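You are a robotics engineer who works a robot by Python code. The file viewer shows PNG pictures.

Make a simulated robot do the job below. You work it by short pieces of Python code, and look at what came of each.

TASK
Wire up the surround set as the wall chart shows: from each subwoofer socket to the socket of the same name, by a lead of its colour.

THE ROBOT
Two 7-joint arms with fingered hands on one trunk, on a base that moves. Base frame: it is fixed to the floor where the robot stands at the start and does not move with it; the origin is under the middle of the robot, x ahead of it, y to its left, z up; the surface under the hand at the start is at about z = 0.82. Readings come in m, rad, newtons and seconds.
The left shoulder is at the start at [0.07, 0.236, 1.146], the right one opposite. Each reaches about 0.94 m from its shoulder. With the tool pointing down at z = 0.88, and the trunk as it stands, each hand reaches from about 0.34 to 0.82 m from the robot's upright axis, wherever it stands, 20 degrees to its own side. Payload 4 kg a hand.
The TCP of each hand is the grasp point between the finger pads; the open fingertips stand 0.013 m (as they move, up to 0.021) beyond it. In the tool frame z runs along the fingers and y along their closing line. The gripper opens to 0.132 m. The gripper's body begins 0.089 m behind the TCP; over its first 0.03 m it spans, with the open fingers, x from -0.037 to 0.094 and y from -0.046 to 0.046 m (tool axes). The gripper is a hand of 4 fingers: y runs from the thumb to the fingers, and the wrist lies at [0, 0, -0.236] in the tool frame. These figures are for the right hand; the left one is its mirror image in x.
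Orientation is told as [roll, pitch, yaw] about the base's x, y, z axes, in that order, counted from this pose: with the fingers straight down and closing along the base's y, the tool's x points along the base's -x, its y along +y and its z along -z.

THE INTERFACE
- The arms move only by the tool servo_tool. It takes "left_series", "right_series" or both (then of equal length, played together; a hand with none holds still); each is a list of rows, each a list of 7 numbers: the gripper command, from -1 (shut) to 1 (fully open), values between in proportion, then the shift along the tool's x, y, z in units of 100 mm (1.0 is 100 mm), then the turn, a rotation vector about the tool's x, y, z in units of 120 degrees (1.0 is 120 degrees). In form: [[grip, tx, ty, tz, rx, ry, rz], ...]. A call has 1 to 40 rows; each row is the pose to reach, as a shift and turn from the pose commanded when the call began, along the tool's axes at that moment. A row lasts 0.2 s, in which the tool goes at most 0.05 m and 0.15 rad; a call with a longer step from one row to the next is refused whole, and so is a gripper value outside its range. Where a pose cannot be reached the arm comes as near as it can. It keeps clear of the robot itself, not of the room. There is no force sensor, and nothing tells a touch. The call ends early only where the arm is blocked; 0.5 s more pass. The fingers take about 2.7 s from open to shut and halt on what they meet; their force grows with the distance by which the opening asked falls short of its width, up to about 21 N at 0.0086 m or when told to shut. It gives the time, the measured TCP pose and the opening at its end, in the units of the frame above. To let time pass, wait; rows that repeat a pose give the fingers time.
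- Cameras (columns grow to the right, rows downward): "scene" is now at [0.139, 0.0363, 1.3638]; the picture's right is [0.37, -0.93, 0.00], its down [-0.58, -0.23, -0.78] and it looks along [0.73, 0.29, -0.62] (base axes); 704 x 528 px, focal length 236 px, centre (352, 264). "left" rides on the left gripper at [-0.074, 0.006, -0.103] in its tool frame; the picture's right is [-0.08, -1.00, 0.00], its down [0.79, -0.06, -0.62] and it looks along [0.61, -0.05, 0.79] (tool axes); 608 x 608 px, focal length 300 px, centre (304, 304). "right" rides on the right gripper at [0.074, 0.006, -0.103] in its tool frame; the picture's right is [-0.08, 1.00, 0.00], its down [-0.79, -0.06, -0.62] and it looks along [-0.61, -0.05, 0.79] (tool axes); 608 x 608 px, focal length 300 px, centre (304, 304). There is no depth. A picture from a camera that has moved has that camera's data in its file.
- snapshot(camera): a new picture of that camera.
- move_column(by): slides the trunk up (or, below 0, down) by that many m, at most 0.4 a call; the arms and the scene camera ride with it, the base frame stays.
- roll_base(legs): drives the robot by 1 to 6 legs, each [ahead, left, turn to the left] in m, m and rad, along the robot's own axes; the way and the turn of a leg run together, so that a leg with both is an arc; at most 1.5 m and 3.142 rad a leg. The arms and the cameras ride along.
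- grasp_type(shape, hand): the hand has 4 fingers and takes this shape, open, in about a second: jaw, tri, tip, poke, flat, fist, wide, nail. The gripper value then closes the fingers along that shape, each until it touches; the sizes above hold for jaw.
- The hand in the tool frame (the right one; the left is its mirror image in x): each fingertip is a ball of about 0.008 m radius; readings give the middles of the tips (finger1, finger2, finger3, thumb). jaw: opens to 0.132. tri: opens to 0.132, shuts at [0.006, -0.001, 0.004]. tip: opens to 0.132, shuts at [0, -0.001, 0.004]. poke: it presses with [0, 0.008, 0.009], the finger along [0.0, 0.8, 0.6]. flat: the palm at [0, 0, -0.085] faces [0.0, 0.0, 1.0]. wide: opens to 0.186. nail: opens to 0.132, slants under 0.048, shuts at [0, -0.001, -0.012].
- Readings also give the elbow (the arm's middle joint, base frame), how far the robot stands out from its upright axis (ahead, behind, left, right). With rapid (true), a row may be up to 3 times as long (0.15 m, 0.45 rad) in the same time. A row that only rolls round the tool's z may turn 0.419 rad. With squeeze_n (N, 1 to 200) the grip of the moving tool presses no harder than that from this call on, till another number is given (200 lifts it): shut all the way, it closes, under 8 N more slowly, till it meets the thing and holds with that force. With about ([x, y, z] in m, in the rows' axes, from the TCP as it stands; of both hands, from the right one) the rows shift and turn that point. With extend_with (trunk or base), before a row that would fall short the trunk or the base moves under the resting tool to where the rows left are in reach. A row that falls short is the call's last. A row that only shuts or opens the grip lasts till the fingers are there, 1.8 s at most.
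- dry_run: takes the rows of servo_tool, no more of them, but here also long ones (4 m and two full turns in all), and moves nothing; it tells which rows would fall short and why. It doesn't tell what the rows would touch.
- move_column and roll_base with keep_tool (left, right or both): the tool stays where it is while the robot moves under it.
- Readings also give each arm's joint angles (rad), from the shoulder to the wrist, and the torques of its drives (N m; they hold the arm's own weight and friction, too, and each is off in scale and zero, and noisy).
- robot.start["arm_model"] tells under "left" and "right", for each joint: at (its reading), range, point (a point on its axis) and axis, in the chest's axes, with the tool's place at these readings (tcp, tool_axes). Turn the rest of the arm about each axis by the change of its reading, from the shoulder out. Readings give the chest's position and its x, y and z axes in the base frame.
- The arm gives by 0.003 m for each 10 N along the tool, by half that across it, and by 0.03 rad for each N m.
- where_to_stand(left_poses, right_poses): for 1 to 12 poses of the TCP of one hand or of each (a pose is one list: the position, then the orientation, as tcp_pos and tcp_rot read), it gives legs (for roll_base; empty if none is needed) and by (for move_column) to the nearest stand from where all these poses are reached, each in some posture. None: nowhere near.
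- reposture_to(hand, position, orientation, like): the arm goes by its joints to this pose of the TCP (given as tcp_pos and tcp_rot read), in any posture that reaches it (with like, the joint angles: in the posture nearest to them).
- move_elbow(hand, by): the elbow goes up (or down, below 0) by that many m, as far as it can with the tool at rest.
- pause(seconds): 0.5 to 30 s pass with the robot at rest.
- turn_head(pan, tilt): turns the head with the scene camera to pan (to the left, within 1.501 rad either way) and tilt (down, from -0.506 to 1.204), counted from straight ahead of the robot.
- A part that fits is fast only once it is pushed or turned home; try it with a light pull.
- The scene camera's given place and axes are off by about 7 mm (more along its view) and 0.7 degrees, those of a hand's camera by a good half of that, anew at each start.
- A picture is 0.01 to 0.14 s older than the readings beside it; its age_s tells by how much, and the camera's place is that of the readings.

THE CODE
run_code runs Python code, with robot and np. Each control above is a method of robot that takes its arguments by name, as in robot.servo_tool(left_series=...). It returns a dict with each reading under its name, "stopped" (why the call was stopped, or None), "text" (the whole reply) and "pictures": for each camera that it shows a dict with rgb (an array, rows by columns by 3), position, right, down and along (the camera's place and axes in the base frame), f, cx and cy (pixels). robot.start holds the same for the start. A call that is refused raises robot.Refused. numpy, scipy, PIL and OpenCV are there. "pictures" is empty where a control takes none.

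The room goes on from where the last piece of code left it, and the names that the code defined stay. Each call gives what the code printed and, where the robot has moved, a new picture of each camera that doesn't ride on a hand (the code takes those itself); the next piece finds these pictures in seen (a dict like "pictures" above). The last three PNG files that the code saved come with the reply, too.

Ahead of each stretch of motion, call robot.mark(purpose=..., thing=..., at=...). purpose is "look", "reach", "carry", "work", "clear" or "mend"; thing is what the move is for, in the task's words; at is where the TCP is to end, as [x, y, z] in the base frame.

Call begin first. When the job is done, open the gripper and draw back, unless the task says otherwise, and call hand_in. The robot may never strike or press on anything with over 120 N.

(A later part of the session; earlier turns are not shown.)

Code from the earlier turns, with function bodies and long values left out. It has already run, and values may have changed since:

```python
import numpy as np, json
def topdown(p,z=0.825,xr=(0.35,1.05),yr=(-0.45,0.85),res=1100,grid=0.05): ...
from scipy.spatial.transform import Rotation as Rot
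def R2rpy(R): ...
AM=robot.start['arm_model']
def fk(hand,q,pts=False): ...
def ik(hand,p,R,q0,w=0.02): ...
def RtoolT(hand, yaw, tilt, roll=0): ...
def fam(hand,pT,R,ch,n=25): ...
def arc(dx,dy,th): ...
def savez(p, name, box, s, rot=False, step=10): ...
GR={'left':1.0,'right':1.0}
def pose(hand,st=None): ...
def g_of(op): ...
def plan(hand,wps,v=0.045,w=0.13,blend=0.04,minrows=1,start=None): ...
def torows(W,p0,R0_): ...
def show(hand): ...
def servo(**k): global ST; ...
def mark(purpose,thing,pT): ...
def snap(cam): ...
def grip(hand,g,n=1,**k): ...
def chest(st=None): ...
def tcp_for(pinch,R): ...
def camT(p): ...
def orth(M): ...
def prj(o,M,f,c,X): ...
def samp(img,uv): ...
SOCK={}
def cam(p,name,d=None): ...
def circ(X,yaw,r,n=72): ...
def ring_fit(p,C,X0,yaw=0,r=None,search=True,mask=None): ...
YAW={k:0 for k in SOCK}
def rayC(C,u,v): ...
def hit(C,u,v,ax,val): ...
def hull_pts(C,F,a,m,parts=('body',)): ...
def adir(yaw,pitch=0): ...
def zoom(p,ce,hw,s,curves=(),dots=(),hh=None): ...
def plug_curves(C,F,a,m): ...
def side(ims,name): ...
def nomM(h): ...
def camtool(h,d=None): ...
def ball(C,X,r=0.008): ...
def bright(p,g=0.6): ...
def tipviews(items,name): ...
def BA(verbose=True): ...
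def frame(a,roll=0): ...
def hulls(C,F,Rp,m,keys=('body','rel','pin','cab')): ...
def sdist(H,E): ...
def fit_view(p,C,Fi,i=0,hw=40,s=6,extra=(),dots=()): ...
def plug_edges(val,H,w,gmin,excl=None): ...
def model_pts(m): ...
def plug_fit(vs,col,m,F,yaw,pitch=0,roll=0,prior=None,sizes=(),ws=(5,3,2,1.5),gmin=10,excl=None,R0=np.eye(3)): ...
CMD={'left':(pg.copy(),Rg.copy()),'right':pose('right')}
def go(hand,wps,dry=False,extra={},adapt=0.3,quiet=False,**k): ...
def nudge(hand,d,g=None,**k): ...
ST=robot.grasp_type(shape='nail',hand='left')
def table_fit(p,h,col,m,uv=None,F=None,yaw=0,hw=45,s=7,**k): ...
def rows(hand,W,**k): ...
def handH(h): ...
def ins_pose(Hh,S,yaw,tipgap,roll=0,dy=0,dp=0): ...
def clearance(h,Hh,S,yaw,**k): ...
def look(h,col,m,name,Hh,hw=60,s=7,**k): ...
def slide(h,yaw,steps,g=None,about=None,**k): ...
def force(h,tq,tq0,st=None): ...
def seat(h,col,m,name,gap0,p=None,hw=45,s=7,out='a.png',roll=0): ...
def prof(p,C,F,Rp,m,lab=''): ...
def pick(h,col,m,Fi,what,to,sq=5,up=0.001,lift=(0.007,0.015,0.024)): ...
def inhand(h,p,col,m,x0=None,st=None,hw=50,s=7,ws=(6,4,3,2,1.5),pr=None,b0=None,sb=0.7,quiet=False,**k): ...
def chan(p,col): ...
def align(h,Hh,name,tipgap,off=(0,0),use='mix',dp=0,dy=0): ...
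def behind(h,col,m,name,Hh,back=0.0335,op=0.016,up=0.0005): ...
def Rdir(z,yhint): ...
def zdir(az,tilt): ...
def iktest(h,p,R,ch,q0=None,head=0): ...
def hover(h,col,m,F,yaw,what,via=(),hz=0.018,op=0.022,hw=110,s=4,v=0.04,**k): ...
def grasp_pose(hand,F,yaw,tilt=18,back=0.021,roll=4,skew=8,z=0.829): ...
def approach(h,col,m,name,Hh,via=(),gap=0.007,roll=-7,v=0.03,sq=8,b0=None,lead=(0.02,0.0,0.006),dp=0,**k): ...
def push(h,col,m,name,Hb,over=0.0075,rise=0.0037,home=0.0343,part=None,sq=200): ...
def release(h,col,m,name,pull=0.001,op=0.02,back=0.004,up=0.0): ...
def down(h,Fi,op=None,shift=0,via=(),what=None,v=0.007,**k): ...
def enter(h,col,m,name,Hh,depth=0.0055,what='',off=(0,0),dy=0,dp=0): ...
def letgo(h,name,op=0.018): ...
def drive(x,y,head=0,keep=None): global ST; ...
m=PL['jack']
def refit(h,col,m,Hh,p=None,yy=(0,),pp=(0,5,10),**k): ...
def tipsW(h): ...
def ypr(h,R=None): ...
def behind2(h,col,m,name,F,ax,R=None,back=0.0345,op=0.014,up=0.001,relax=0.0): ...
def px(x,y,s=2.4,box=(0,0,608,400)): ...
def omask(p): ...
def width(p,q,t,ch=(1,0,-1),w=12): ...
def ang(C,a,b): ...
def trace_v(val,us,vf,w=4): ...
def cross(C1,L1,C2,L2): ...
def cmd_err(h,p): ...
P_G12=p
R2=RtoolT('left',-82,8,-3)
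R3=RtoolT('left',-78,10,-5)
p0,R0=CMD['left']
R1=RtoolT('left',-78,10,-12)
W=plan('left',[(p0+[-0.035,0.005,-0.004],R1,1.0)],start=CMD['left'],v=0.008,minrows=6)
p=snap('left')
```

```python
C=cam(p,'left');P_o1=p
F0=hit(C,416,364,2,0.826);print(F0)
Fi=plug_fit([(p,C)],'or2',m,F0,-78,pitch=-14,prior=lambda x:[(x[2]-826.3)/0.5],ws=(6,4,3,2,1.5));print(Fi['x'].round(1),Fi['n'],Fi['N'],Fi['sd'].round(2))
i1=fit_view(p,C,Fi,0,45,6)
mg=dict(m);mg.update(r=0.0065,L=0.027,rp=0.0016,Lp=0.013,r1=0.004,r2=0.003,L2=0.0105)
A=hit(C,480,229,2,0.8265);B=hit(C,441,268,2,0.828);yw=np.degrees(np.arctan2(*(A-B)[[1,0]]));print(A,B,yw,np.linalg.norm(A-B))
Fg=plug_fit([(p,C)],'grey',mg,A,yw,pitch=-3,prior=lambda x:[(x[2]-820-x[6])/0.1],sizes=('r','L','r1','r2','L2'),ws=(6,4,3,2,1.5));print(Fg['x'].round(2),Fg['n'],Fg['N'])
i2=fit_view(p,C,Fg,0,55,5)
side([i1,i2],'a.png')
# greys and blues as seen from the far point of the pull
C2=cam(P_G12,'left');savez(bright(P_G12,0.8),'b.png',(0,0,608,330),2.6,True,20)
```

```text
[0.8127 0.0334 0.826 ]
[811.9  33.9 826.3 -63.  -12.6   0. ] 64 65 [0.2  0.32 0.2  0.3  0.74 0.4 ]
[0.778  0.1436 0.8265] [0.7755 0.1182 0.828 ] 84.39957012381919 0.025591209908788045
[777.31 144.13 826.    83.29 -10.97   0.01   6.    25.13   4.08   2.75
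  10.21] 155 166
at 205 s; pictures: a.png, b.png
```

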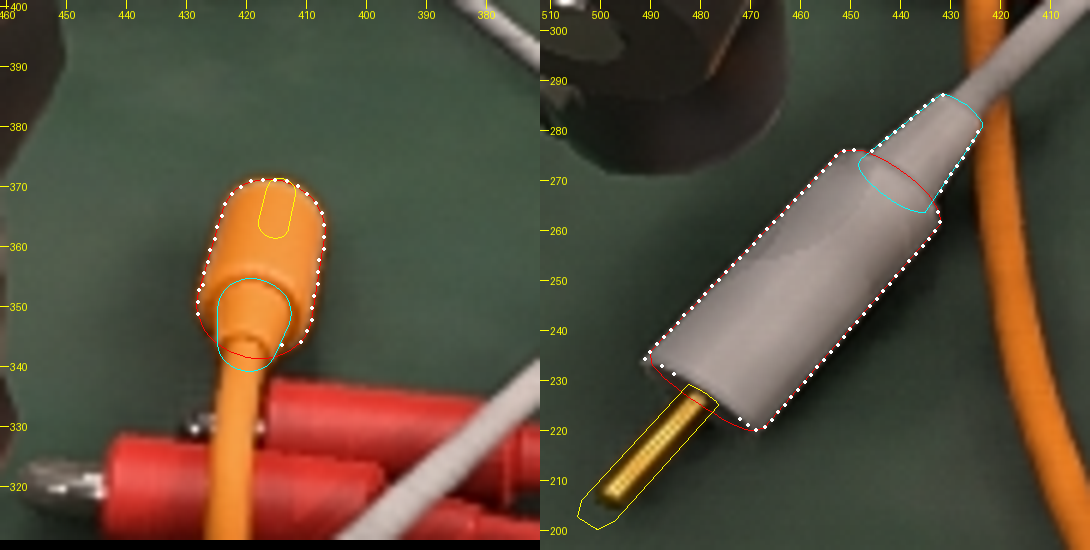

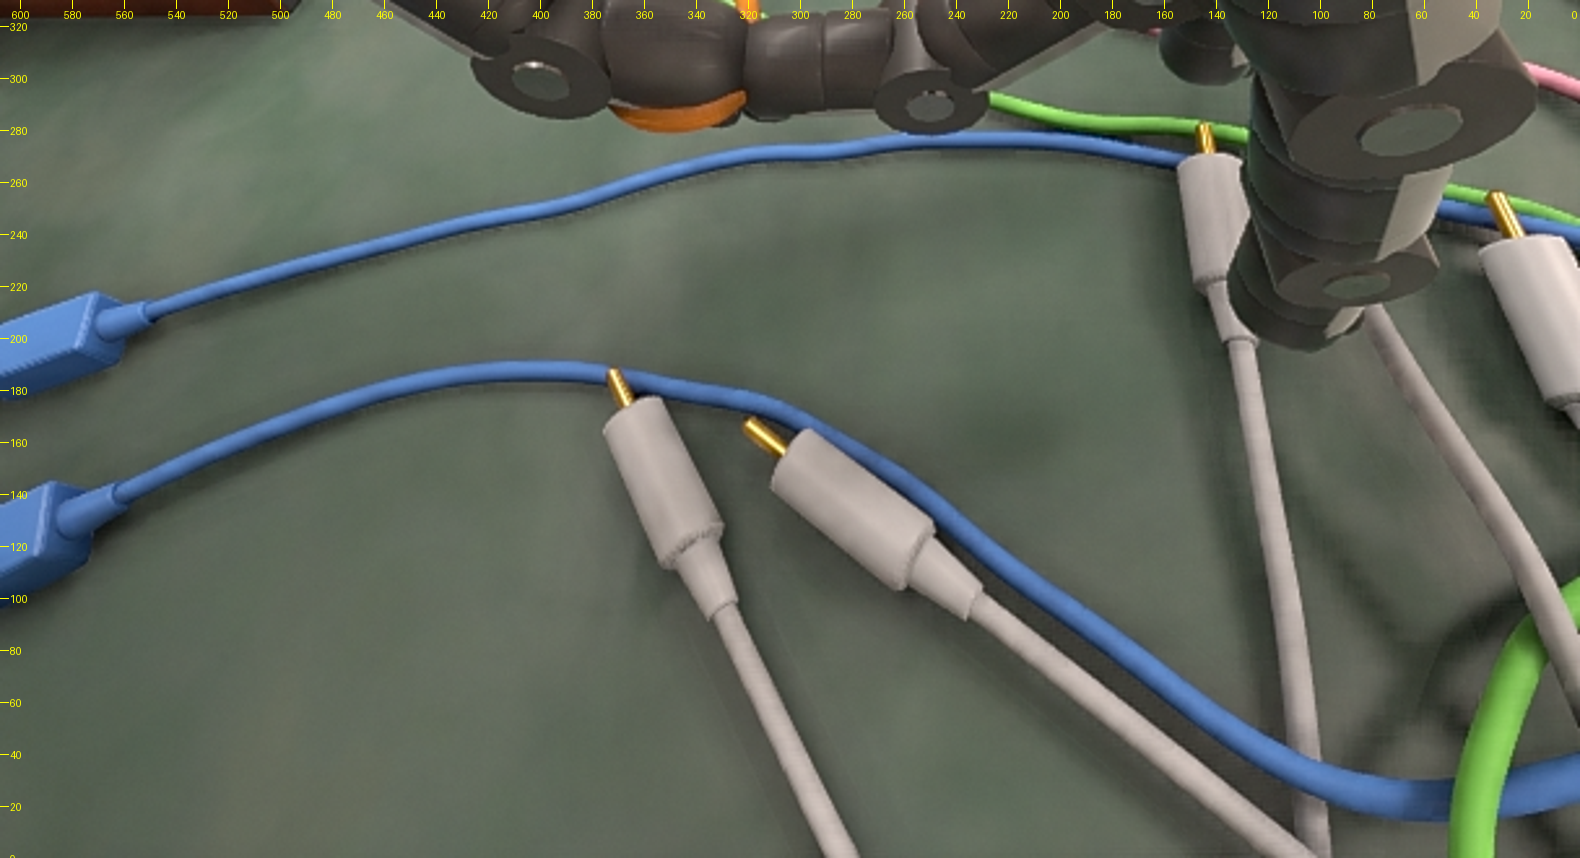

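```python
for q in [(415,328),(378,321),(443,319),(398,315)]: print(hit(C,*q,2,0.826))
for q in [(387,322),(350,352),(324,380)]: print('g4',hit(C,*q,2,0.831))
# rough capsule model of the nail hand, from the pictures (hand frame: x ahead, y toward the thumb, z up, about the TCP)
o,M,f,c=camtool('left');H=handH('left');Ch=(H.T@o,M@H,f,c);print(Ch[0])
for nm,q,x in [('thumb DIP',(430,303),-0.009),('thumb PIP',(523,365),-0.012),('thumb out',(566,390),0),('thumb top',(563,545),0),('f DIP',(210,291),-0.008),('f PIP',(120,347),-0.009)]:
    print(nm,hit(Ch,*q,0,x).round(4))
```

```text
[0.7909 0.0684 0.826 ]
[0.7678 0.0624 0.826 ]
[0.8    0.0841 0.826 ]
[0.7758 0.0739 0.826 ]
g4 [0.7707 0.0697 0.831 ]
g4 [0.7638 0.0263 0.831 ]
g4 [ 0.7611 -0.0251  0.831 ]
[-0.0716 -0.0093  0.1032]
thumb DIP [-0.009   0.0402  0.0185]
thumb PIP [-0.012   0.0552  0.0486]
thumb out [0.     0.0762 0.047 ]
thumb top [0.     0.0481 0.0855]
f DIP [-0.008  -0.0379  0.0176]
f PIP [-0.009  -0.0547  0.0466]
at 205 s; pictures: none, as the robot has not moved
```

```python
gk=dict(tilt=8,back=0.0222,roll=5,skew=13,z=0.8335)
pg,Rg=grasp_pose('left',Fi['F'],Fi['x'][3],**gk);print(pg)
mark('reach','second orange plug',pg)
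go('left',[(tcp_for((0.752,0.062,0.880),Rg),Rg,g_of(0.05)),(pg+[-0.002,0,0.02],Rg,g_of(0.02))],v=0.012,blend=0.03)
p=snap('left');C=cam(p,'left')
Fi=plug_fit([(p,C)],'or2',m,Fi['F'],Fi['x'][3],pitch=-12.6,prior=lambda x:[(x[2]-826.3)/0.5],ws=(6,4,3,2,1.5));print(Fi['x'].round(1),Fi['n'],Fi['N']);Fi['pic']=p
side([fit_view(p,C,Fi,0,50,6),zoom(bright(p,0.7),(304,304),300,1)],'a.png')
```

```text
[0.7992 0.0518 0.8226]
left t 208.5 p [0.7971 0.0533 0.8423] open 0.0197 q [ 1.75  0.14 -2.29  0.63 -1.22  0.82 -0.76] elb [0.51 0.12 1.19] stopped None
  err [-0.2  1.5 -0.3] [0.05 0.06 0.11] tq [26.41 -0.03  3.53 -4.84  0.05  0.2   0.05]
[810.8  33.9 826.  -63.6 -12.8   0. ] 121 131
at 209 s; pictures: scene, a.png
```

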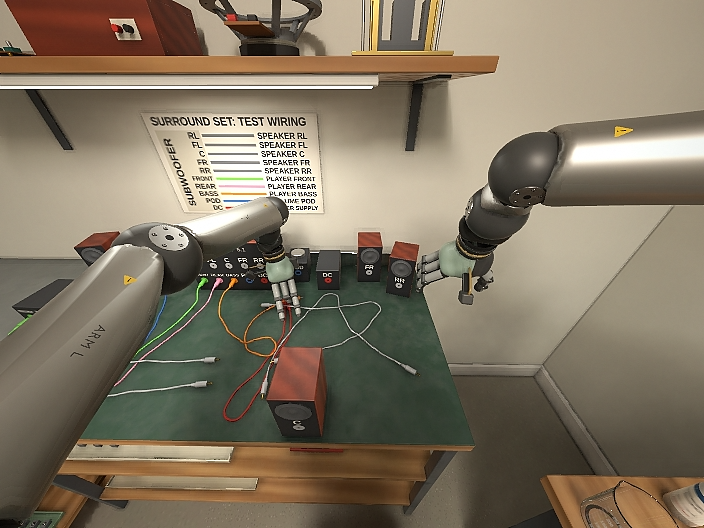

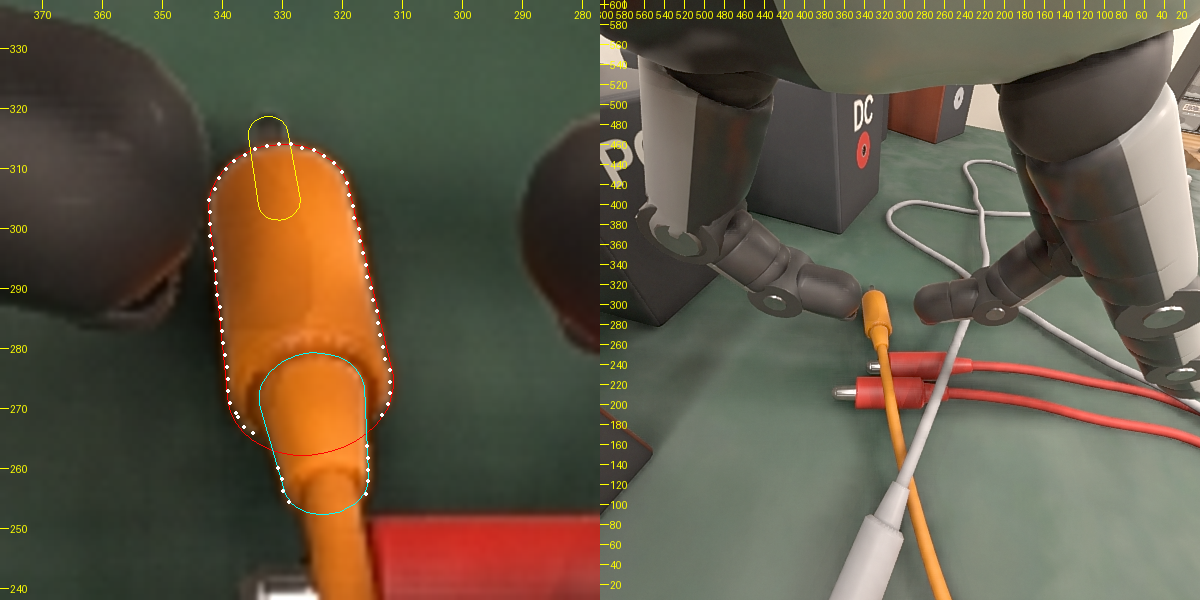

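```python
def close_on(h,col,m,Fi,sq=6,up=0.0):
    p,R=CMD[h];rows(h,[(p,R,-1),(p+[0,0,up],R,-1)],squeeze_n=sq)
    pc=snap(h);C=cam(pc,h);o,M,f,c=camtool(h);Rw=C[1].T@M;pw=C[0]-Rw@o;H=handH(h)
    Fh=H.T@Rw.T@(Fi['F']-pw);Rh=H.T@Rw.T@Fi['R'];a=Rh[:,0];yw=np.degrees(np.arctan2(a[1],a[0]));pt_=np.degrees(np.arcsin(a[2]))
    rl=np.degrees(np.arctan2((frame(a).T@Rh)[2,1],(frame(a).T@Rh)[1,1])) if 'w' in m else 0
    mid=np.array(ST[h+'_fingertips'])[[1,3]].mean(0)@H;best=None;b=(Fh-mid)@a
    for k in (0.2,0.6,1.0):
        yy=yw*k;F0=Fh.copy();F0[1]=mid[1]+b*adir(yy,pt_)[1]
        try: Hn=inhand(h,pc,col,m,np.r_[F0*1000,yy,pt_,rl],quiet=True)
        except Exception as e: continue
        if best is None or Hn['n']>best['n']: best=Hn
    H0=inhand(h,pc,col,m,best['x'],ws=(3,2,1.5));H0['pic']=pc
    side([H0['im'],zoom(bright(pc,0.7),(304,290),175,2)],'a.png');return H0
down('left',Fi,**gk)
H0=close_on('left','or2',m,Fi)
```

```text
err [-0.7  0.2 -1.4] [0.02 0.17 0.17] tq [26.45  0.16  3.43 -4.84  0.09  0.04  0.04]
  tips z [0.8398 0.8353 0.843  0.8332]
t 211.6 err [-0.6  0.5 -1.3] [0.02 0.17 0.28] open 0.0054 [ 0.0003  0.0091 -0.0101 -0.0002 -0.0143 -0.0123] tq [26.75 -0.41  3.18 -5.23  0.03  0.15  0.06]
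inhand [ 19.9   3.1   1.6   3.  -18.    0. ] b 22.0 tips off [0.5 3. ] 72 75 sd [0.72 0.09 0.68 0.14 0.83]
at 212 s; pictures: scene, a.png
```

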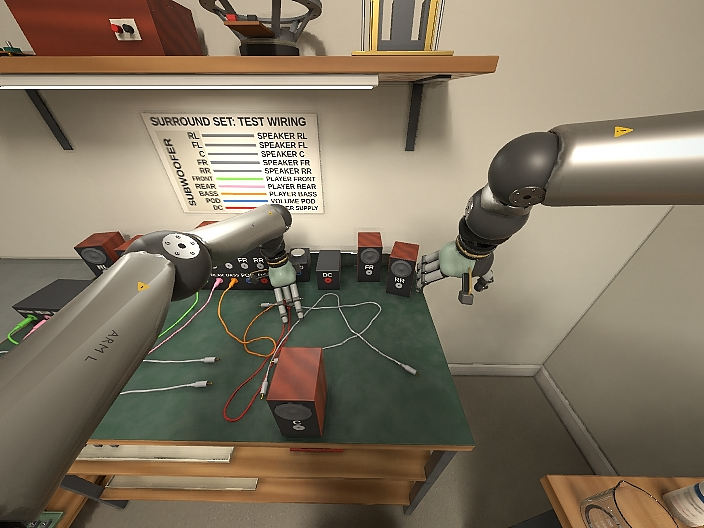

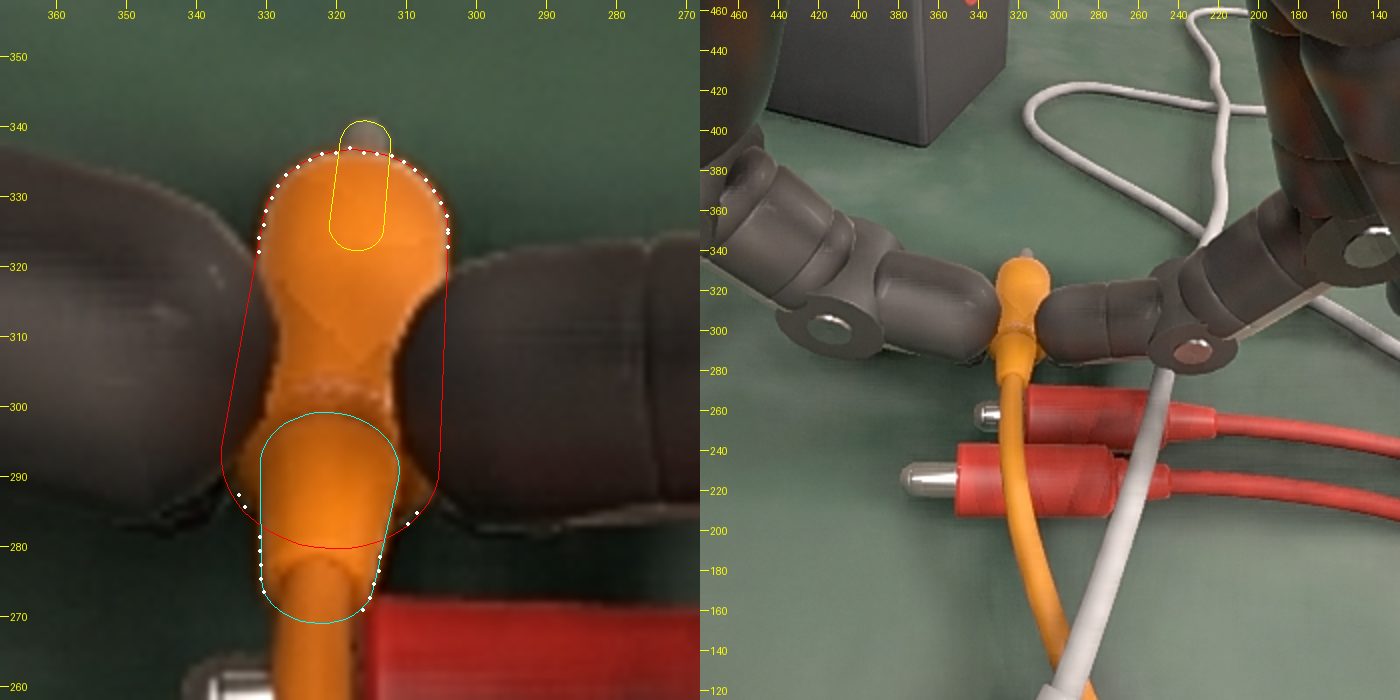

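```python
p0,R0=CMD['left'];mark('carry','orange plug to player BASS',(0.65,0.647,0.855))
R1=RtoolT('left',-70,12,2)
wp=[(p0+[0,0,0.025],None),(tcp_for((0.785,0.06,0.945),R1),R1)]
go('left',wp,v=0.02,blend=0.015,dry=True)
go('left',wp,v=0.02,blend=0.015,extra=dict(squeeze_n=8))
H1=refit('left','or2',m,H0,yy=(0,5),pp=(0,6,12,18))
topdown(snap('scene'),0.825,(0.40,1.0),(-0.40,0.55),1300).save('b.png');savez(bright(H1['pic'],0.8),'c.png',(0,0,608,400),1.7,True,50)
```

```text
8 rows: every row is in reach
left t 214.6 p [0.7841 0.057  0.9337] open 0.005 q [ 1.92  0.43 -1.98  1.09 -1.28  0.49 -0.54] elb [0.48 0.21 1.25] stopped None
  err [-0.1 -0.5 -0.2] [-0.14  0.29 -0.11] tq [24.06 -1.79  7.09 -3.48  0.31  0.19 -0.01]
inhand [ 20.8   3.    2.7   3.  -15.6   0. ] b 22.5 tips off [0.7 2.6] 69 78 sd [0.74 0.1  0.67 0.16 0.94]
at 215 s; pictures: scene, a.png, b.png, c.png
```

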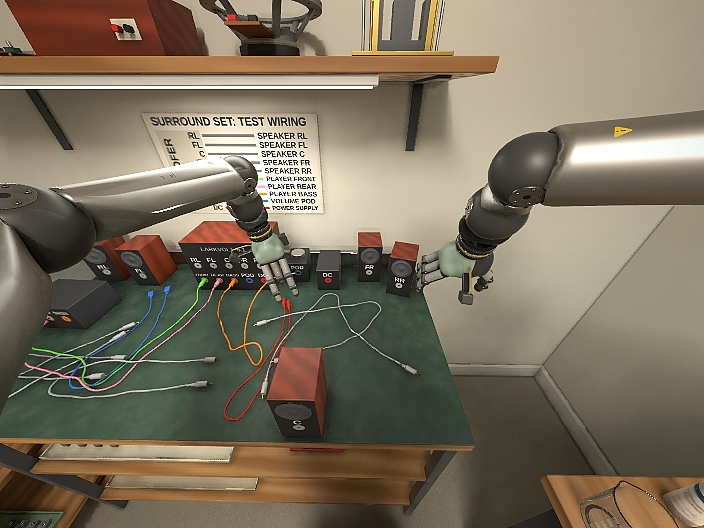

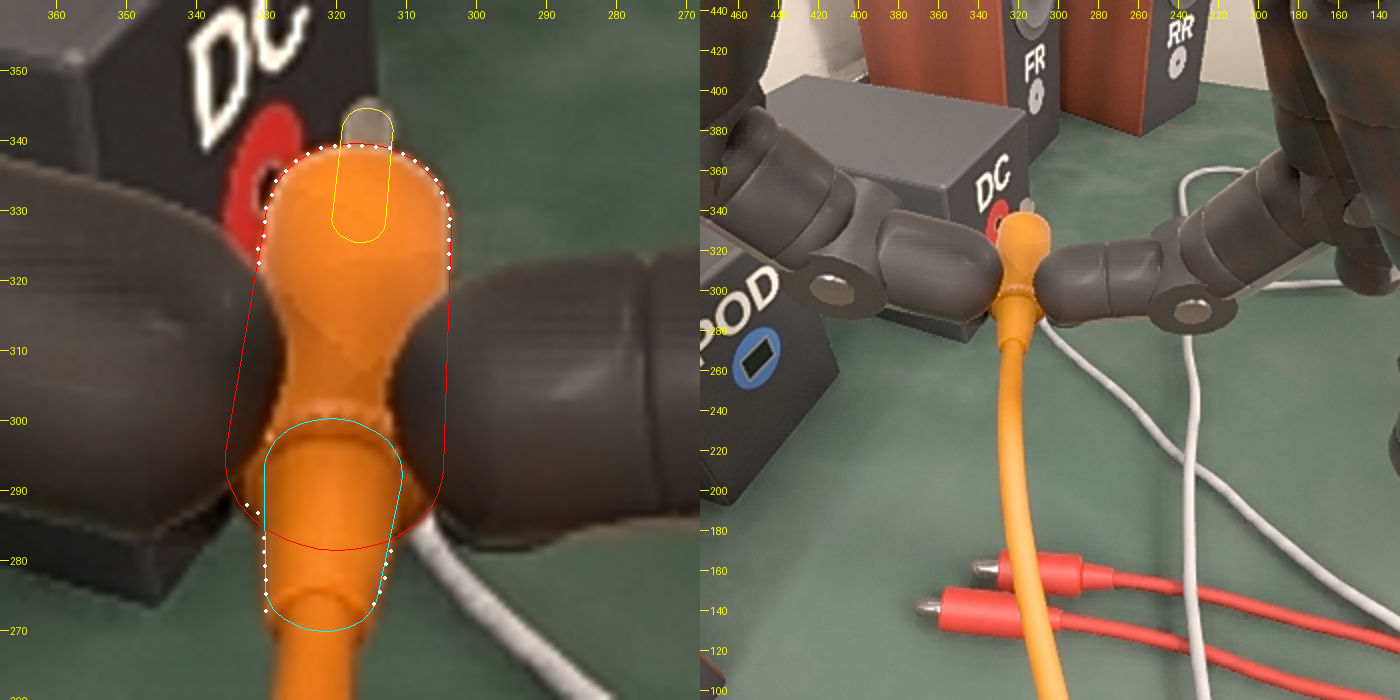

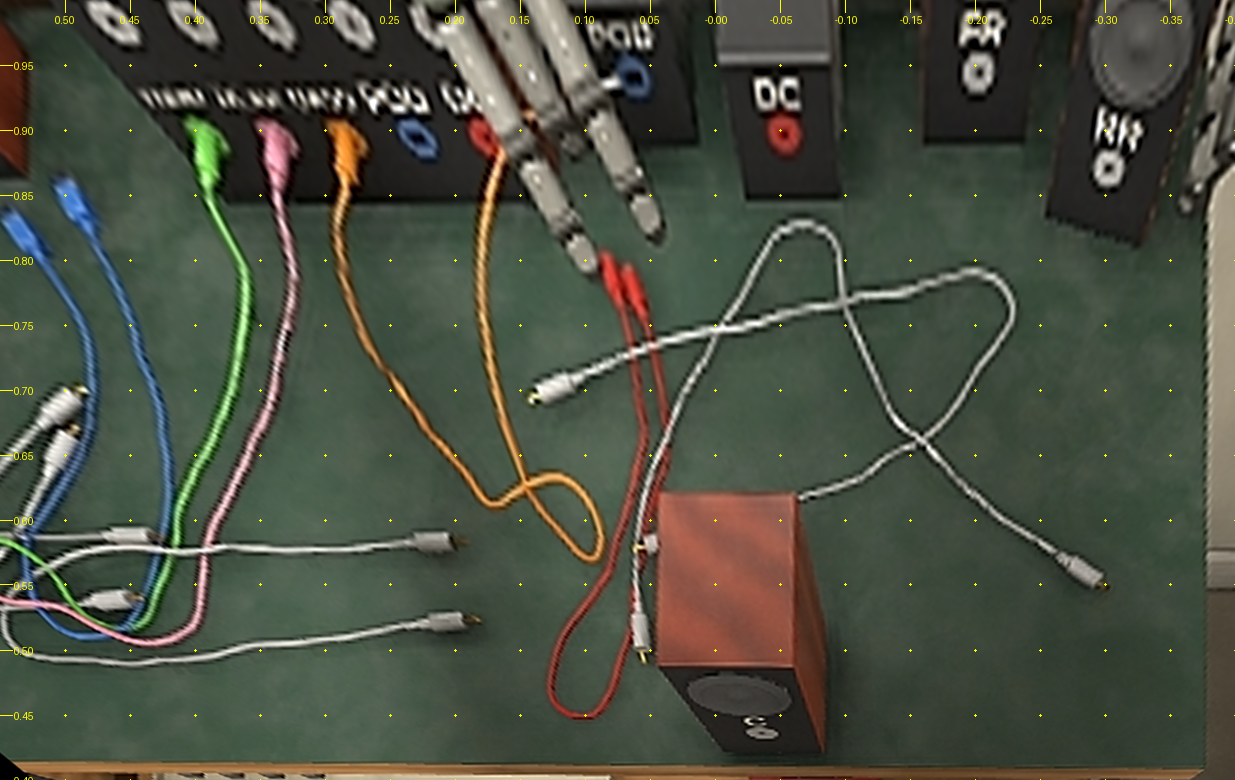

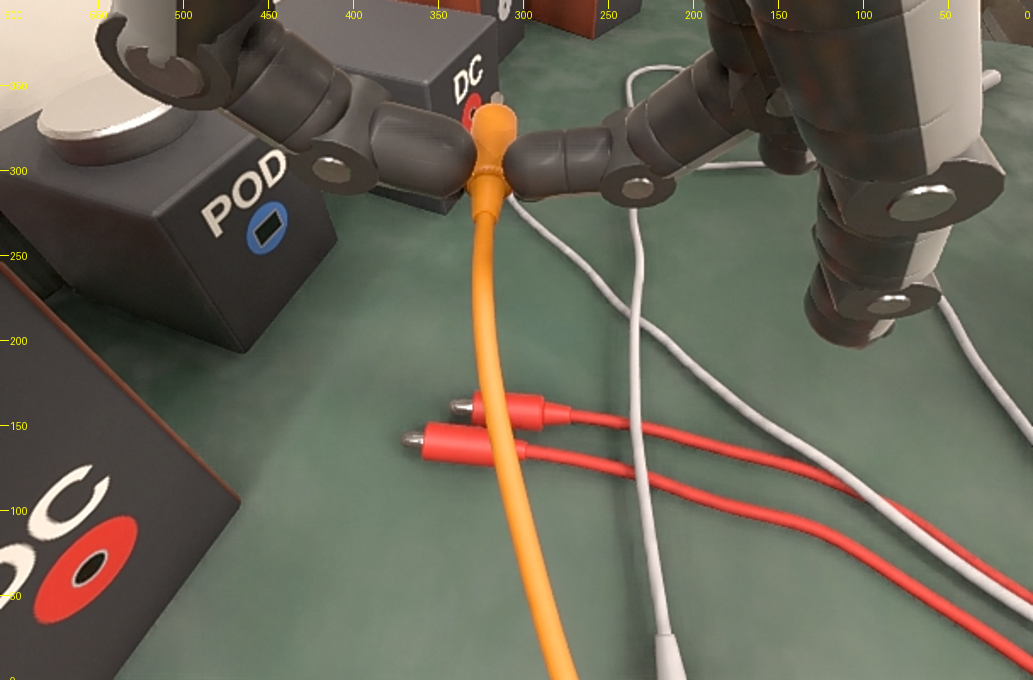

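```python
R1=RtoolT('left',-5,20,0)
wp=[(tcp_for((0.765,0.075,0.962),R1),RtoolT('left',-45,16,2)),(tcp_for((0.735,0.12,0.968),R1),R1)]
go('left',wp,v=0.03,blend=0.03,w=0.14)
drive(0.09,0.42,0)
H1=refit('left','or2',m,H1,yy=(0,5),pp=(0,6,12,18))
ps=snap('scene');topdown(ps,0.825,(0.40,1.0),(-0.05,0.85),1300).save('b.png');savez(bright(H1['pic'],0.8),'c.png',(0,0,608,608),1.5,True,50)
```

```text
left t 217.0 p [0.7373 0.1183 0.9579] open 0.005 q [ 2.04  0.75 -1.93  1.66 -1.26  0.08  0.82] elb [0.41 0.31 1.26] stopped None
  err [-1.   0.6  0.5] [ 0.15 -0.18  0.15] tq [19.5  -4.02  9.41 -3.1   0.4  -0.15  0.04]
base [0.0909 0.4237 0.    ] -0.25 None t 220.1
inhand [ 21.4   3.1   3.2   2.8 -10.3   0. ] b 22.6 tips off [0.6 4.1] 81 87 sd [0.59 0.08 0.51 0.13 0.95]
at 221 s; pictures: scene, a.png, b.png, c.png
```

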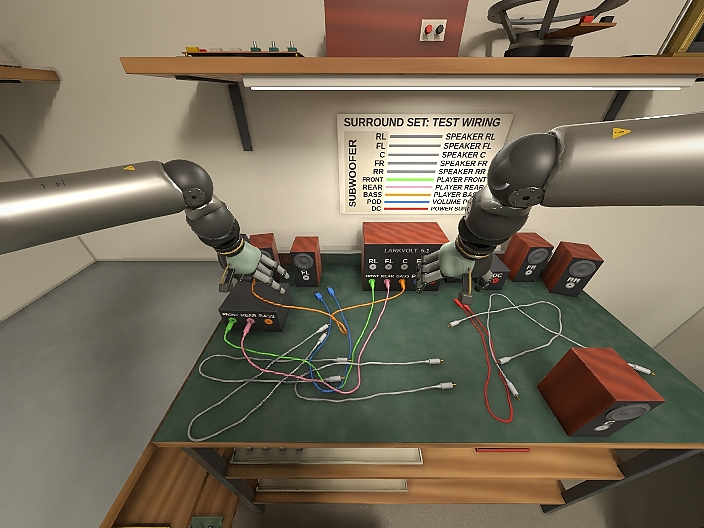

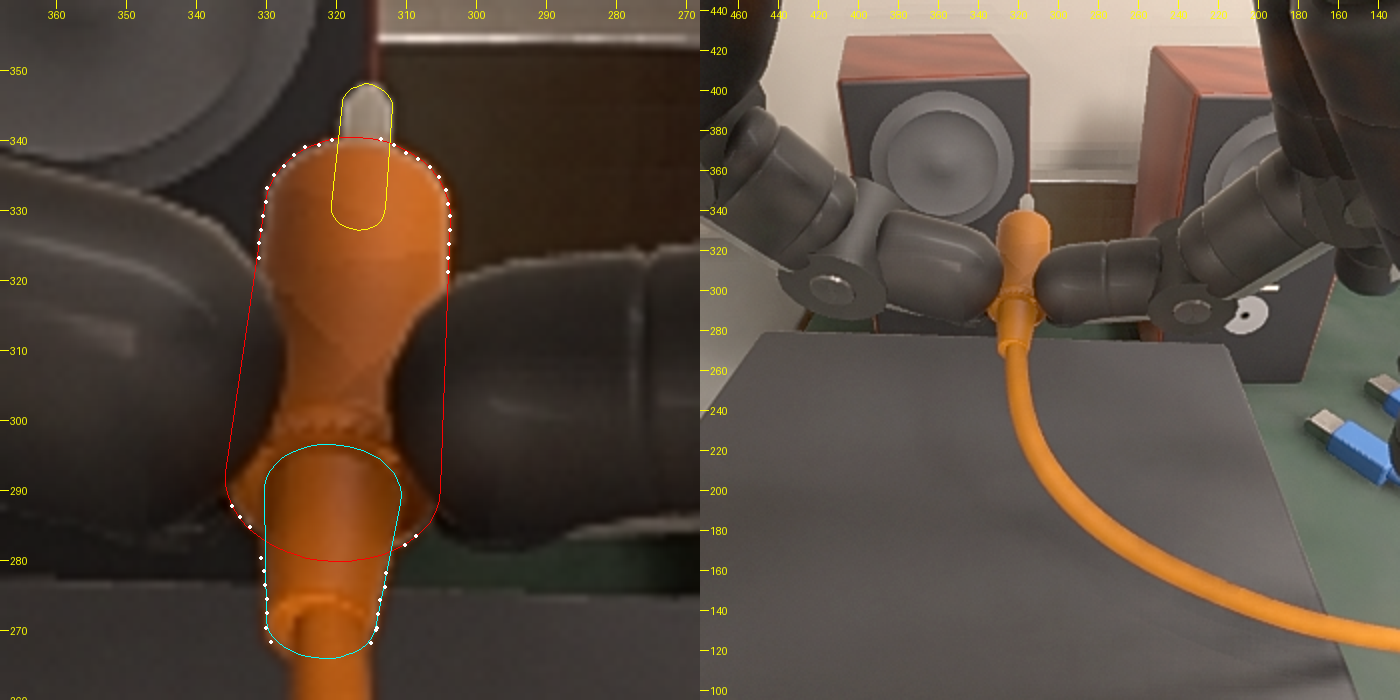

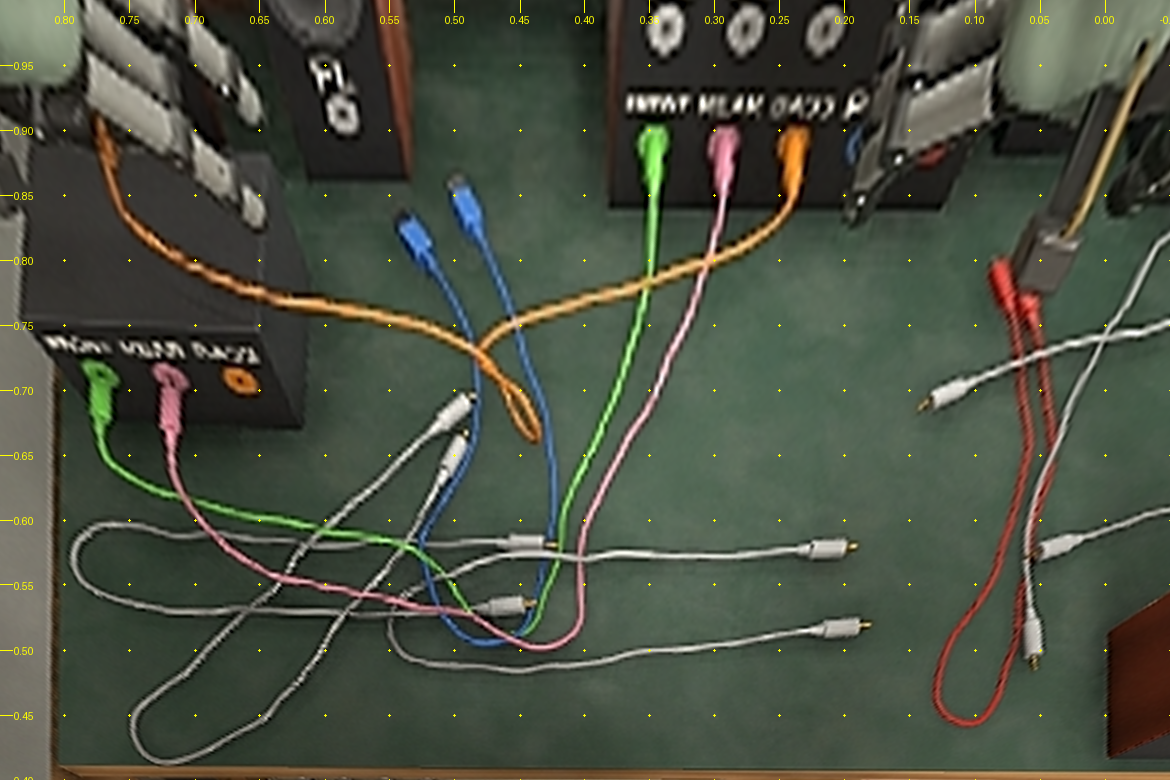

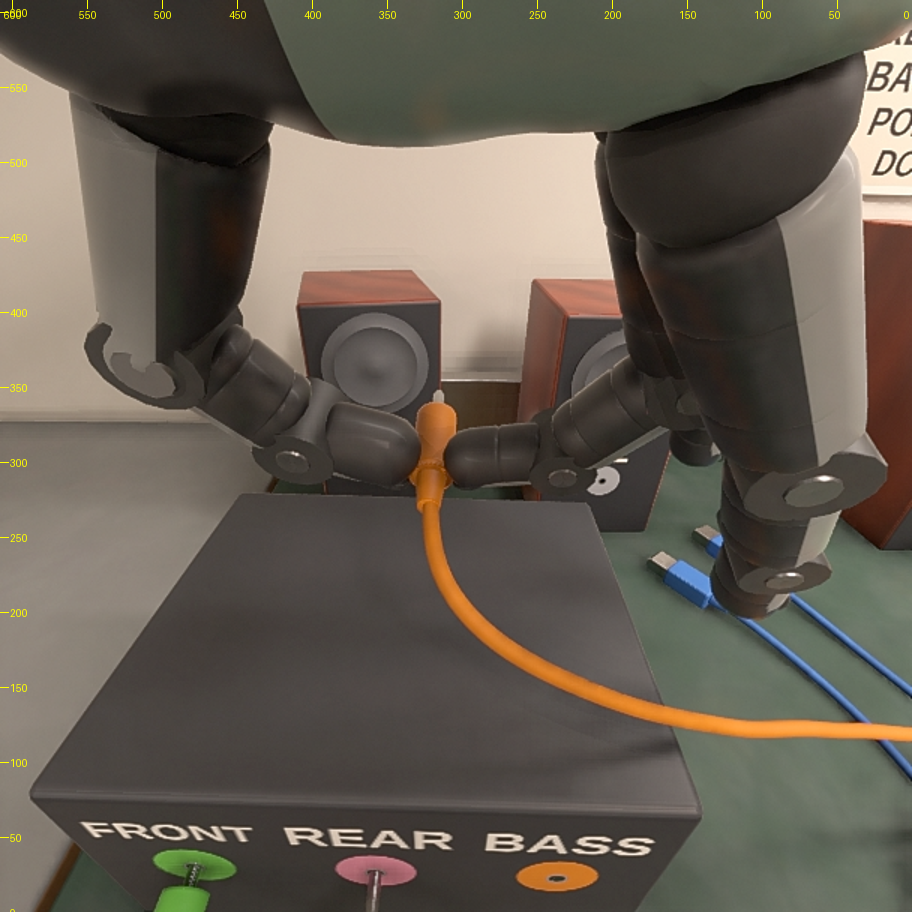

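```python
savez(ps,'a.png',(180,280,420,450),6,False,20)
savez(ps,'b.png',(280,335,380,410),12,False,10)
```

```text
at 221 s; pictures: a.png, b.png
```

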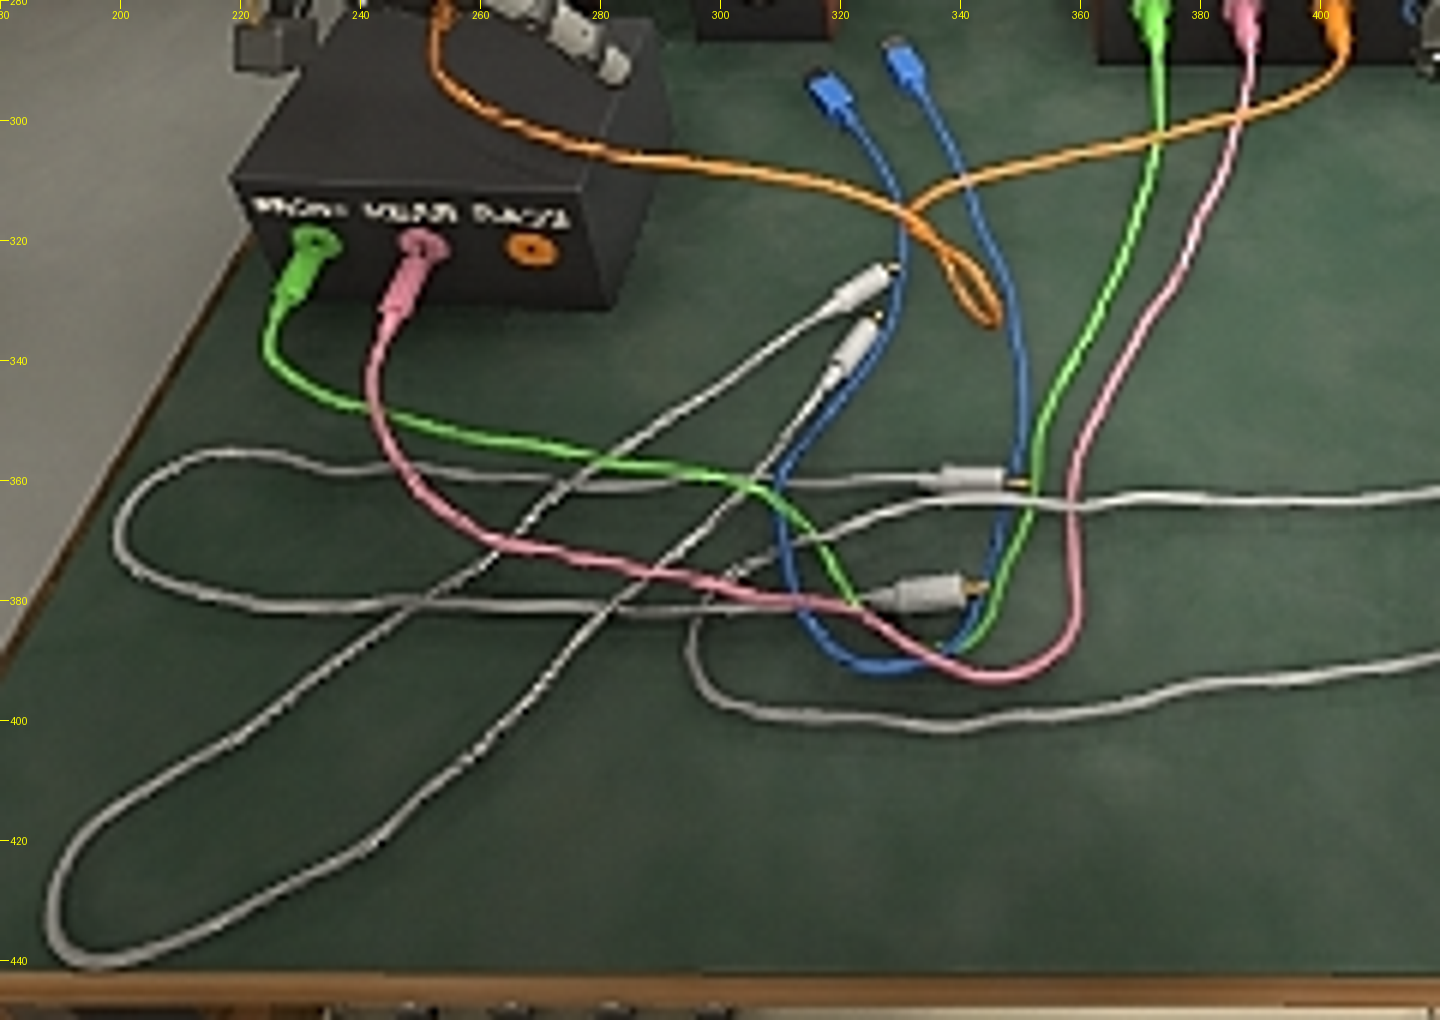

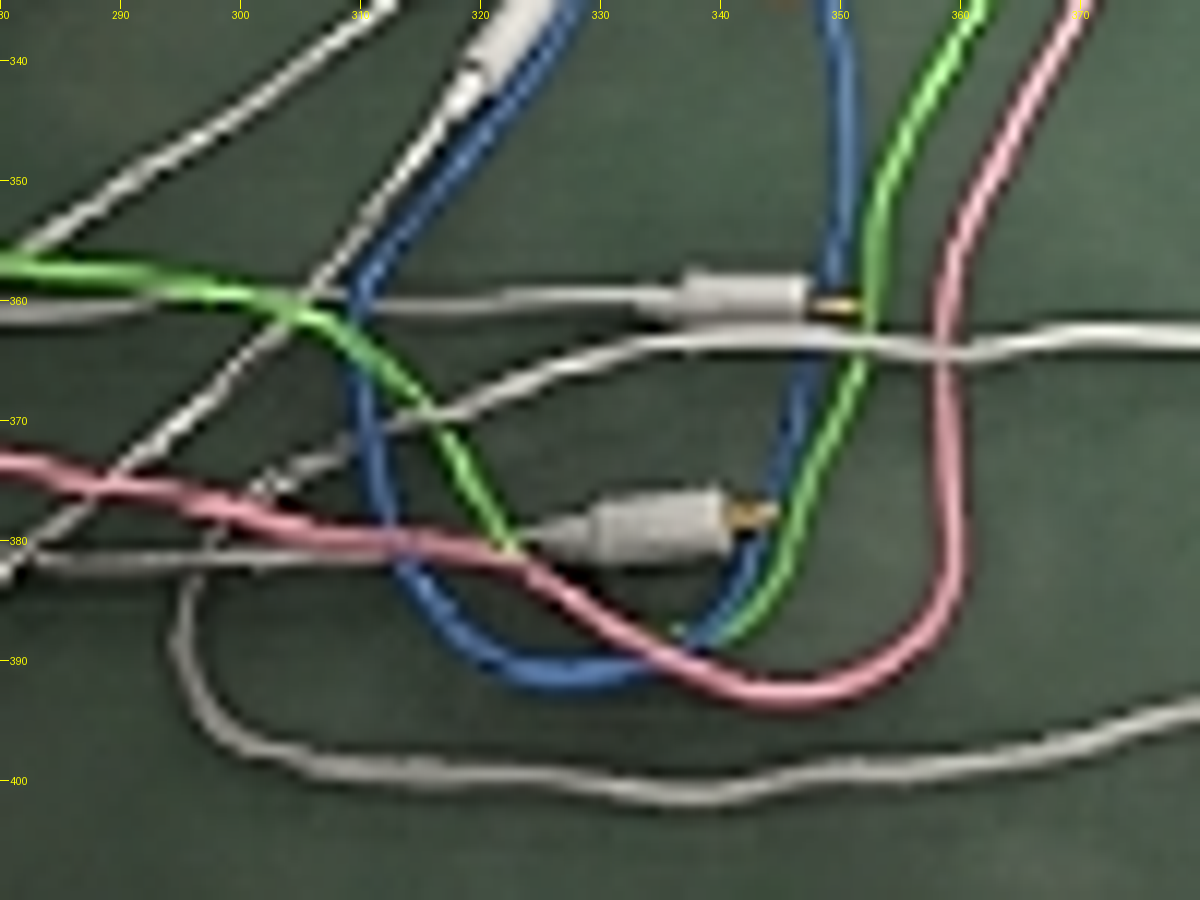

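```python
ch,Rch=chest();print(ch);show('right');show('left');print(np.array(AM['right']['range']).T)
q0=ST['right_joint angles']
for az,tl,yh in [(85,45,(1,0,0)),(80,40,(1,0,0)),(70,40,(1,-0.3,0)),(85,45,(0,-1,-1)),(70,40,(-0.3,-1,-1)),(85,45,(1,-0.7,-0.7))]:
    print(az,tl,yh,end=' ');iktest('right',(0.755,0.675,0.93),Rdir(zdir(az,tl),yh),ch,q0)
C=cam(H1['pic'],'left')
for q in [(447,279),(216,273),(588,78),(140,66)]: print(hit(C,*q,2,0.906))
```

```text
[0.0958 0.4241 1.1455]
right t 220.1 p [0.657  0.2008 1.0208] open 0.1093 q [ 2.45  0.65 -2.19  2.04 -1.19  0.14  1.47] elb [ 0.36 -0.01  1.36] stopped None
left t 220.1 p [0.7382 0.6798 0.9566] open 0.005 q [ 2.04  0.75 -1.93  1.66 -1.26  0.08  0.82] elb [0.41 0.87 1.26] stopped None
[[-1.1519 -0.4014 -2.5656  0.0349 -1.4661 -2.0071 -3.002 ]
 [ 2.9671  2.5656  2.5656  2.5133  1.4661  2.0071  3.002 ]]
85 45 (1, 0, 0) right [0.755 0.675 0.93 ] [ 1.61 -0.18 -1.62  0.69 -0.86  0.47  2.67] err 0.000 0.000 elb [0.5  0.28 1.16] w5 [0.7  0.47 1.16]
80 40 (1, 0, 0) right [0.755 0.675 0.93 ] [ 1.65 -0.21 -1.66  0.7  -0.9   0.41  2.71] err 0.000 0.000 elb [0.5  0.29 1.17] w5 [0.69 0.49 1.17]
70 40 (1, -0.3, 0) right [0.755 0.675 0.93 ] [ 1.61 -0.15 -1.56  0.87 -0.92  0.15  2.96] err 0.000 0.000 elb [0.5  0.27 1.16] w5 [0.68 0.49 1.17]
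85 45 (0, -1, -1) right [0.755 0.675 0.93 ] [ 1.89 -0.25 -2.55  0.89  0.26  0.65 -1.  ] err 0.000 0.000 elb [0.49 0.29 1.22] w5 [0.7  0.45 1.12]
70 40 (-0.3, -1, -1) right [0.755 0.675 0.93 ] [ 2.02 -0.3  -2.55  1.05  0.08  0.47 -0.79] err 0.000 0.000 elb [0.47 0.31 1.26] w5 [0.66 0.48 1.15]
85 45 (1, -0.7, -0.7) right [0.755 0.675 0.93 ] [ 1.51 -0.3  -1.13  0.37 -1.17  0.15  2.98] err 0.000 0.000 elb [0.49 0.32 1.14] w5 [0.73 0.46 1.16]
[0.798  0.7685 0.906 ]
[0.7916 0.614  0.906 ]
[0.6828 0.7735 0.906 ]
[0.6763 0.6199 0.906 ]
at 221 s; pictures: none, as the robot has not moved
```

```python
def go2(WL,WR,delayL=0,delayR=0,adapt=0.3,**k):
    W={'left':[(*CMD['left'],GR['left'])]*delayL+WL,'right':[(*CMD['right'],GR['right'])]*delayR+WR};n=max(map(len,W.values()))
    for h in W: W[h]=W[h]+[W[h][-1]]*(n-len(W[h]))
    if k.pop('dry',False):
        print(n,robot.dry_run(**{h+'_series':torows(W[h][:40],*CMD[h]) for h in W})['text'][:600]);return
    for i in range(0,n,40):
        servo(**{h+'_series':torows(W[h][i:i+40],*CMD[h]) for h in W},**k)
        for h in W: CMD[h]=W[h][i:i+40][-1][:2]
        if ST['stopped']: break
    for h in W:
        p,R=pose(h);pc,Rc_=CMD[h];dr=Rot.from_matrix(R@Rc_.T).as_rotvec();show(h);print('  err',((p-pc)*1000).round(1),np.degrees(dr).round(2),'tq',np.array(ST[h+'_joint torques']))
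        if ST['stopped']: CMD[h]=(p,R)
        elif adapt: CMD[h]=(pc+adapt*(p-pc),Rot.from_rotvec(adapt*dr).as_matrix()@Rc_)
F3=np.array([-0.023,0.008,0.005])
Rst=Rdir(zdir(82,42),(1,0,0));Pst=np.array([0.752,0.672,0.914])-Rst@F3;print(Pst)
p1,R1_=ins_pose(H1,SOCK['pBASS'],YAW['pBASS'],0.007,roll=7);print(ypr('left',R1_))
WL=plan('left',[((0.645,0.652,0.945),R1_),(p1+[-0.012,0,0.012],R1_),(p1,R1_)],start=CMD['left'],v=0.022,blend=0.03)
WR=plan('right',[((0.735,0.45,1.03),Rdir(zdir(70,36),(1,0.3,0)),-0.8),(Pst+[0,-0.03,0.05],Rst,-1),(Pst+[0,0,0.010],Rst)],start=CMD['right'],v=0.04,blend=0.05)
print(len(WL),len(WR));go2(WL,WR,dry=True)
```

```text
[0.7436 0.6863 0.9325]
[-5.7  9.9  7.5]
11 20
20 every row is in reach
left fingertips at the last pose, as now bent (base frame): [[0.436, 0.711, 0.84], [0.445, 0.78, 0.868], [0.481, 0.718, 0.848], [0.441, 0.802, 0.872]]
right fingertips at the last pose, as now bent (base frame): [[0.595, 0.888, 0.959], [0.599, 0.871, 0.944], [0.604, 0.855, 0.929], [0.474, 0.845, 0.936]]
at 221 s; pictures: scene
```

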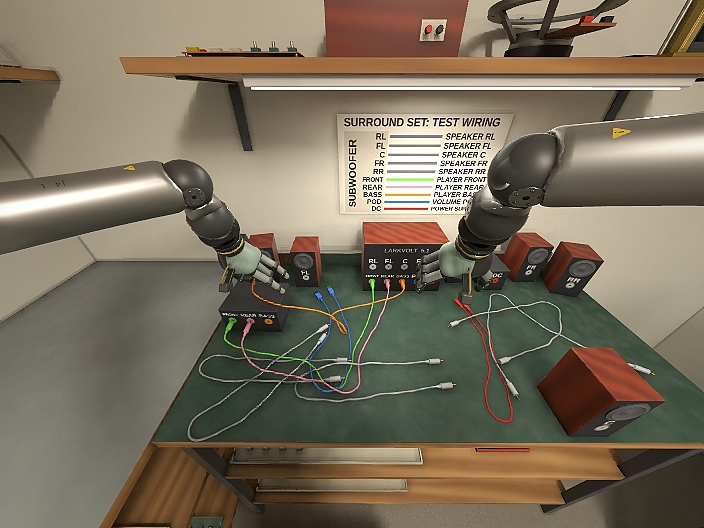

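```python
WL=plan('left',[((0.645,0.652,0.945),R1_),(p1+[-0.012,0,0.012],R1_),(p1,R1_)],start=CMD['left'],v=0.016,blend=0.03)
mark('carry','orange plug to player BASS, other hand to steady the player',p1)
go2(WL,WR)
print(tipsW('right'))
Hs=look('left','or2',m,'pBASS',refit('left','or2',m,H1,yy=(0,5),pp=(-5,0,6,12)))
savez(bright(Hs['pic'],0.8),'b.png',(0,0,608,608),1.5,True,50);pr=snap('right');savez(bright(pr,0.8),'c.png',(0,0,608,608),1.5,True,50)
```

```text
left t 226.2 p [0.6366 0.6455 0.8571] open 0.0038 q [ 2.04  0.61 -2.16  1.94 -1.21  0.04  1.15] elb [0.44 0.84 1.27] stopped None
  err [-0.3 -2.8 -0.7] [ 0.02 -0.08  0.12] tq [19.23 -2.13  8.04 -2.57 -0.09 -0.14  0.02]
right t 226.2 p [0.743  0.6827 0.9433] open 0.0001 q [ 1.64 -0.17 -1.57  0.79 -0.92  0.36  2.71] elb [0.5  0.28 1.17] stopped None
  err [-0.6 -3.7  0.8] [0.05 0.14 0.15] tq [23.26  2.02  7.13 -1.96  1.    0.21  0.04]
[[0.738  0.7014 0.9567]
 [0.754  0.687  0.9389]
 [0.7386 0.6672 0.9268]
 [0.7417 0.6836 0.9415]]
inhand [20.4  2.6  4.5  1.7 -9.9  0. ] b 21.4 tips off [0.6 3.1] 88 93 sd [0.59 0.07 0.5  0.15 1.01]
inhand [20.9  2.9  4.3  2.1 -8.8  0. ] b 21.8 tips off [0.5 3.7] 89 94 sd [0.6  0.08 0.51 0.14 1.01]
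ring [0.6777 0.6463 0.8641] share 0.82 | tip->hole by size [ 8.7  1.4 -1.3] by plane [ 8.5  1.4 -1.1] plug yaw/pitch [-0.8  1.5]
at 229 s; pictures: scene, a.png, b.png, c.png
```

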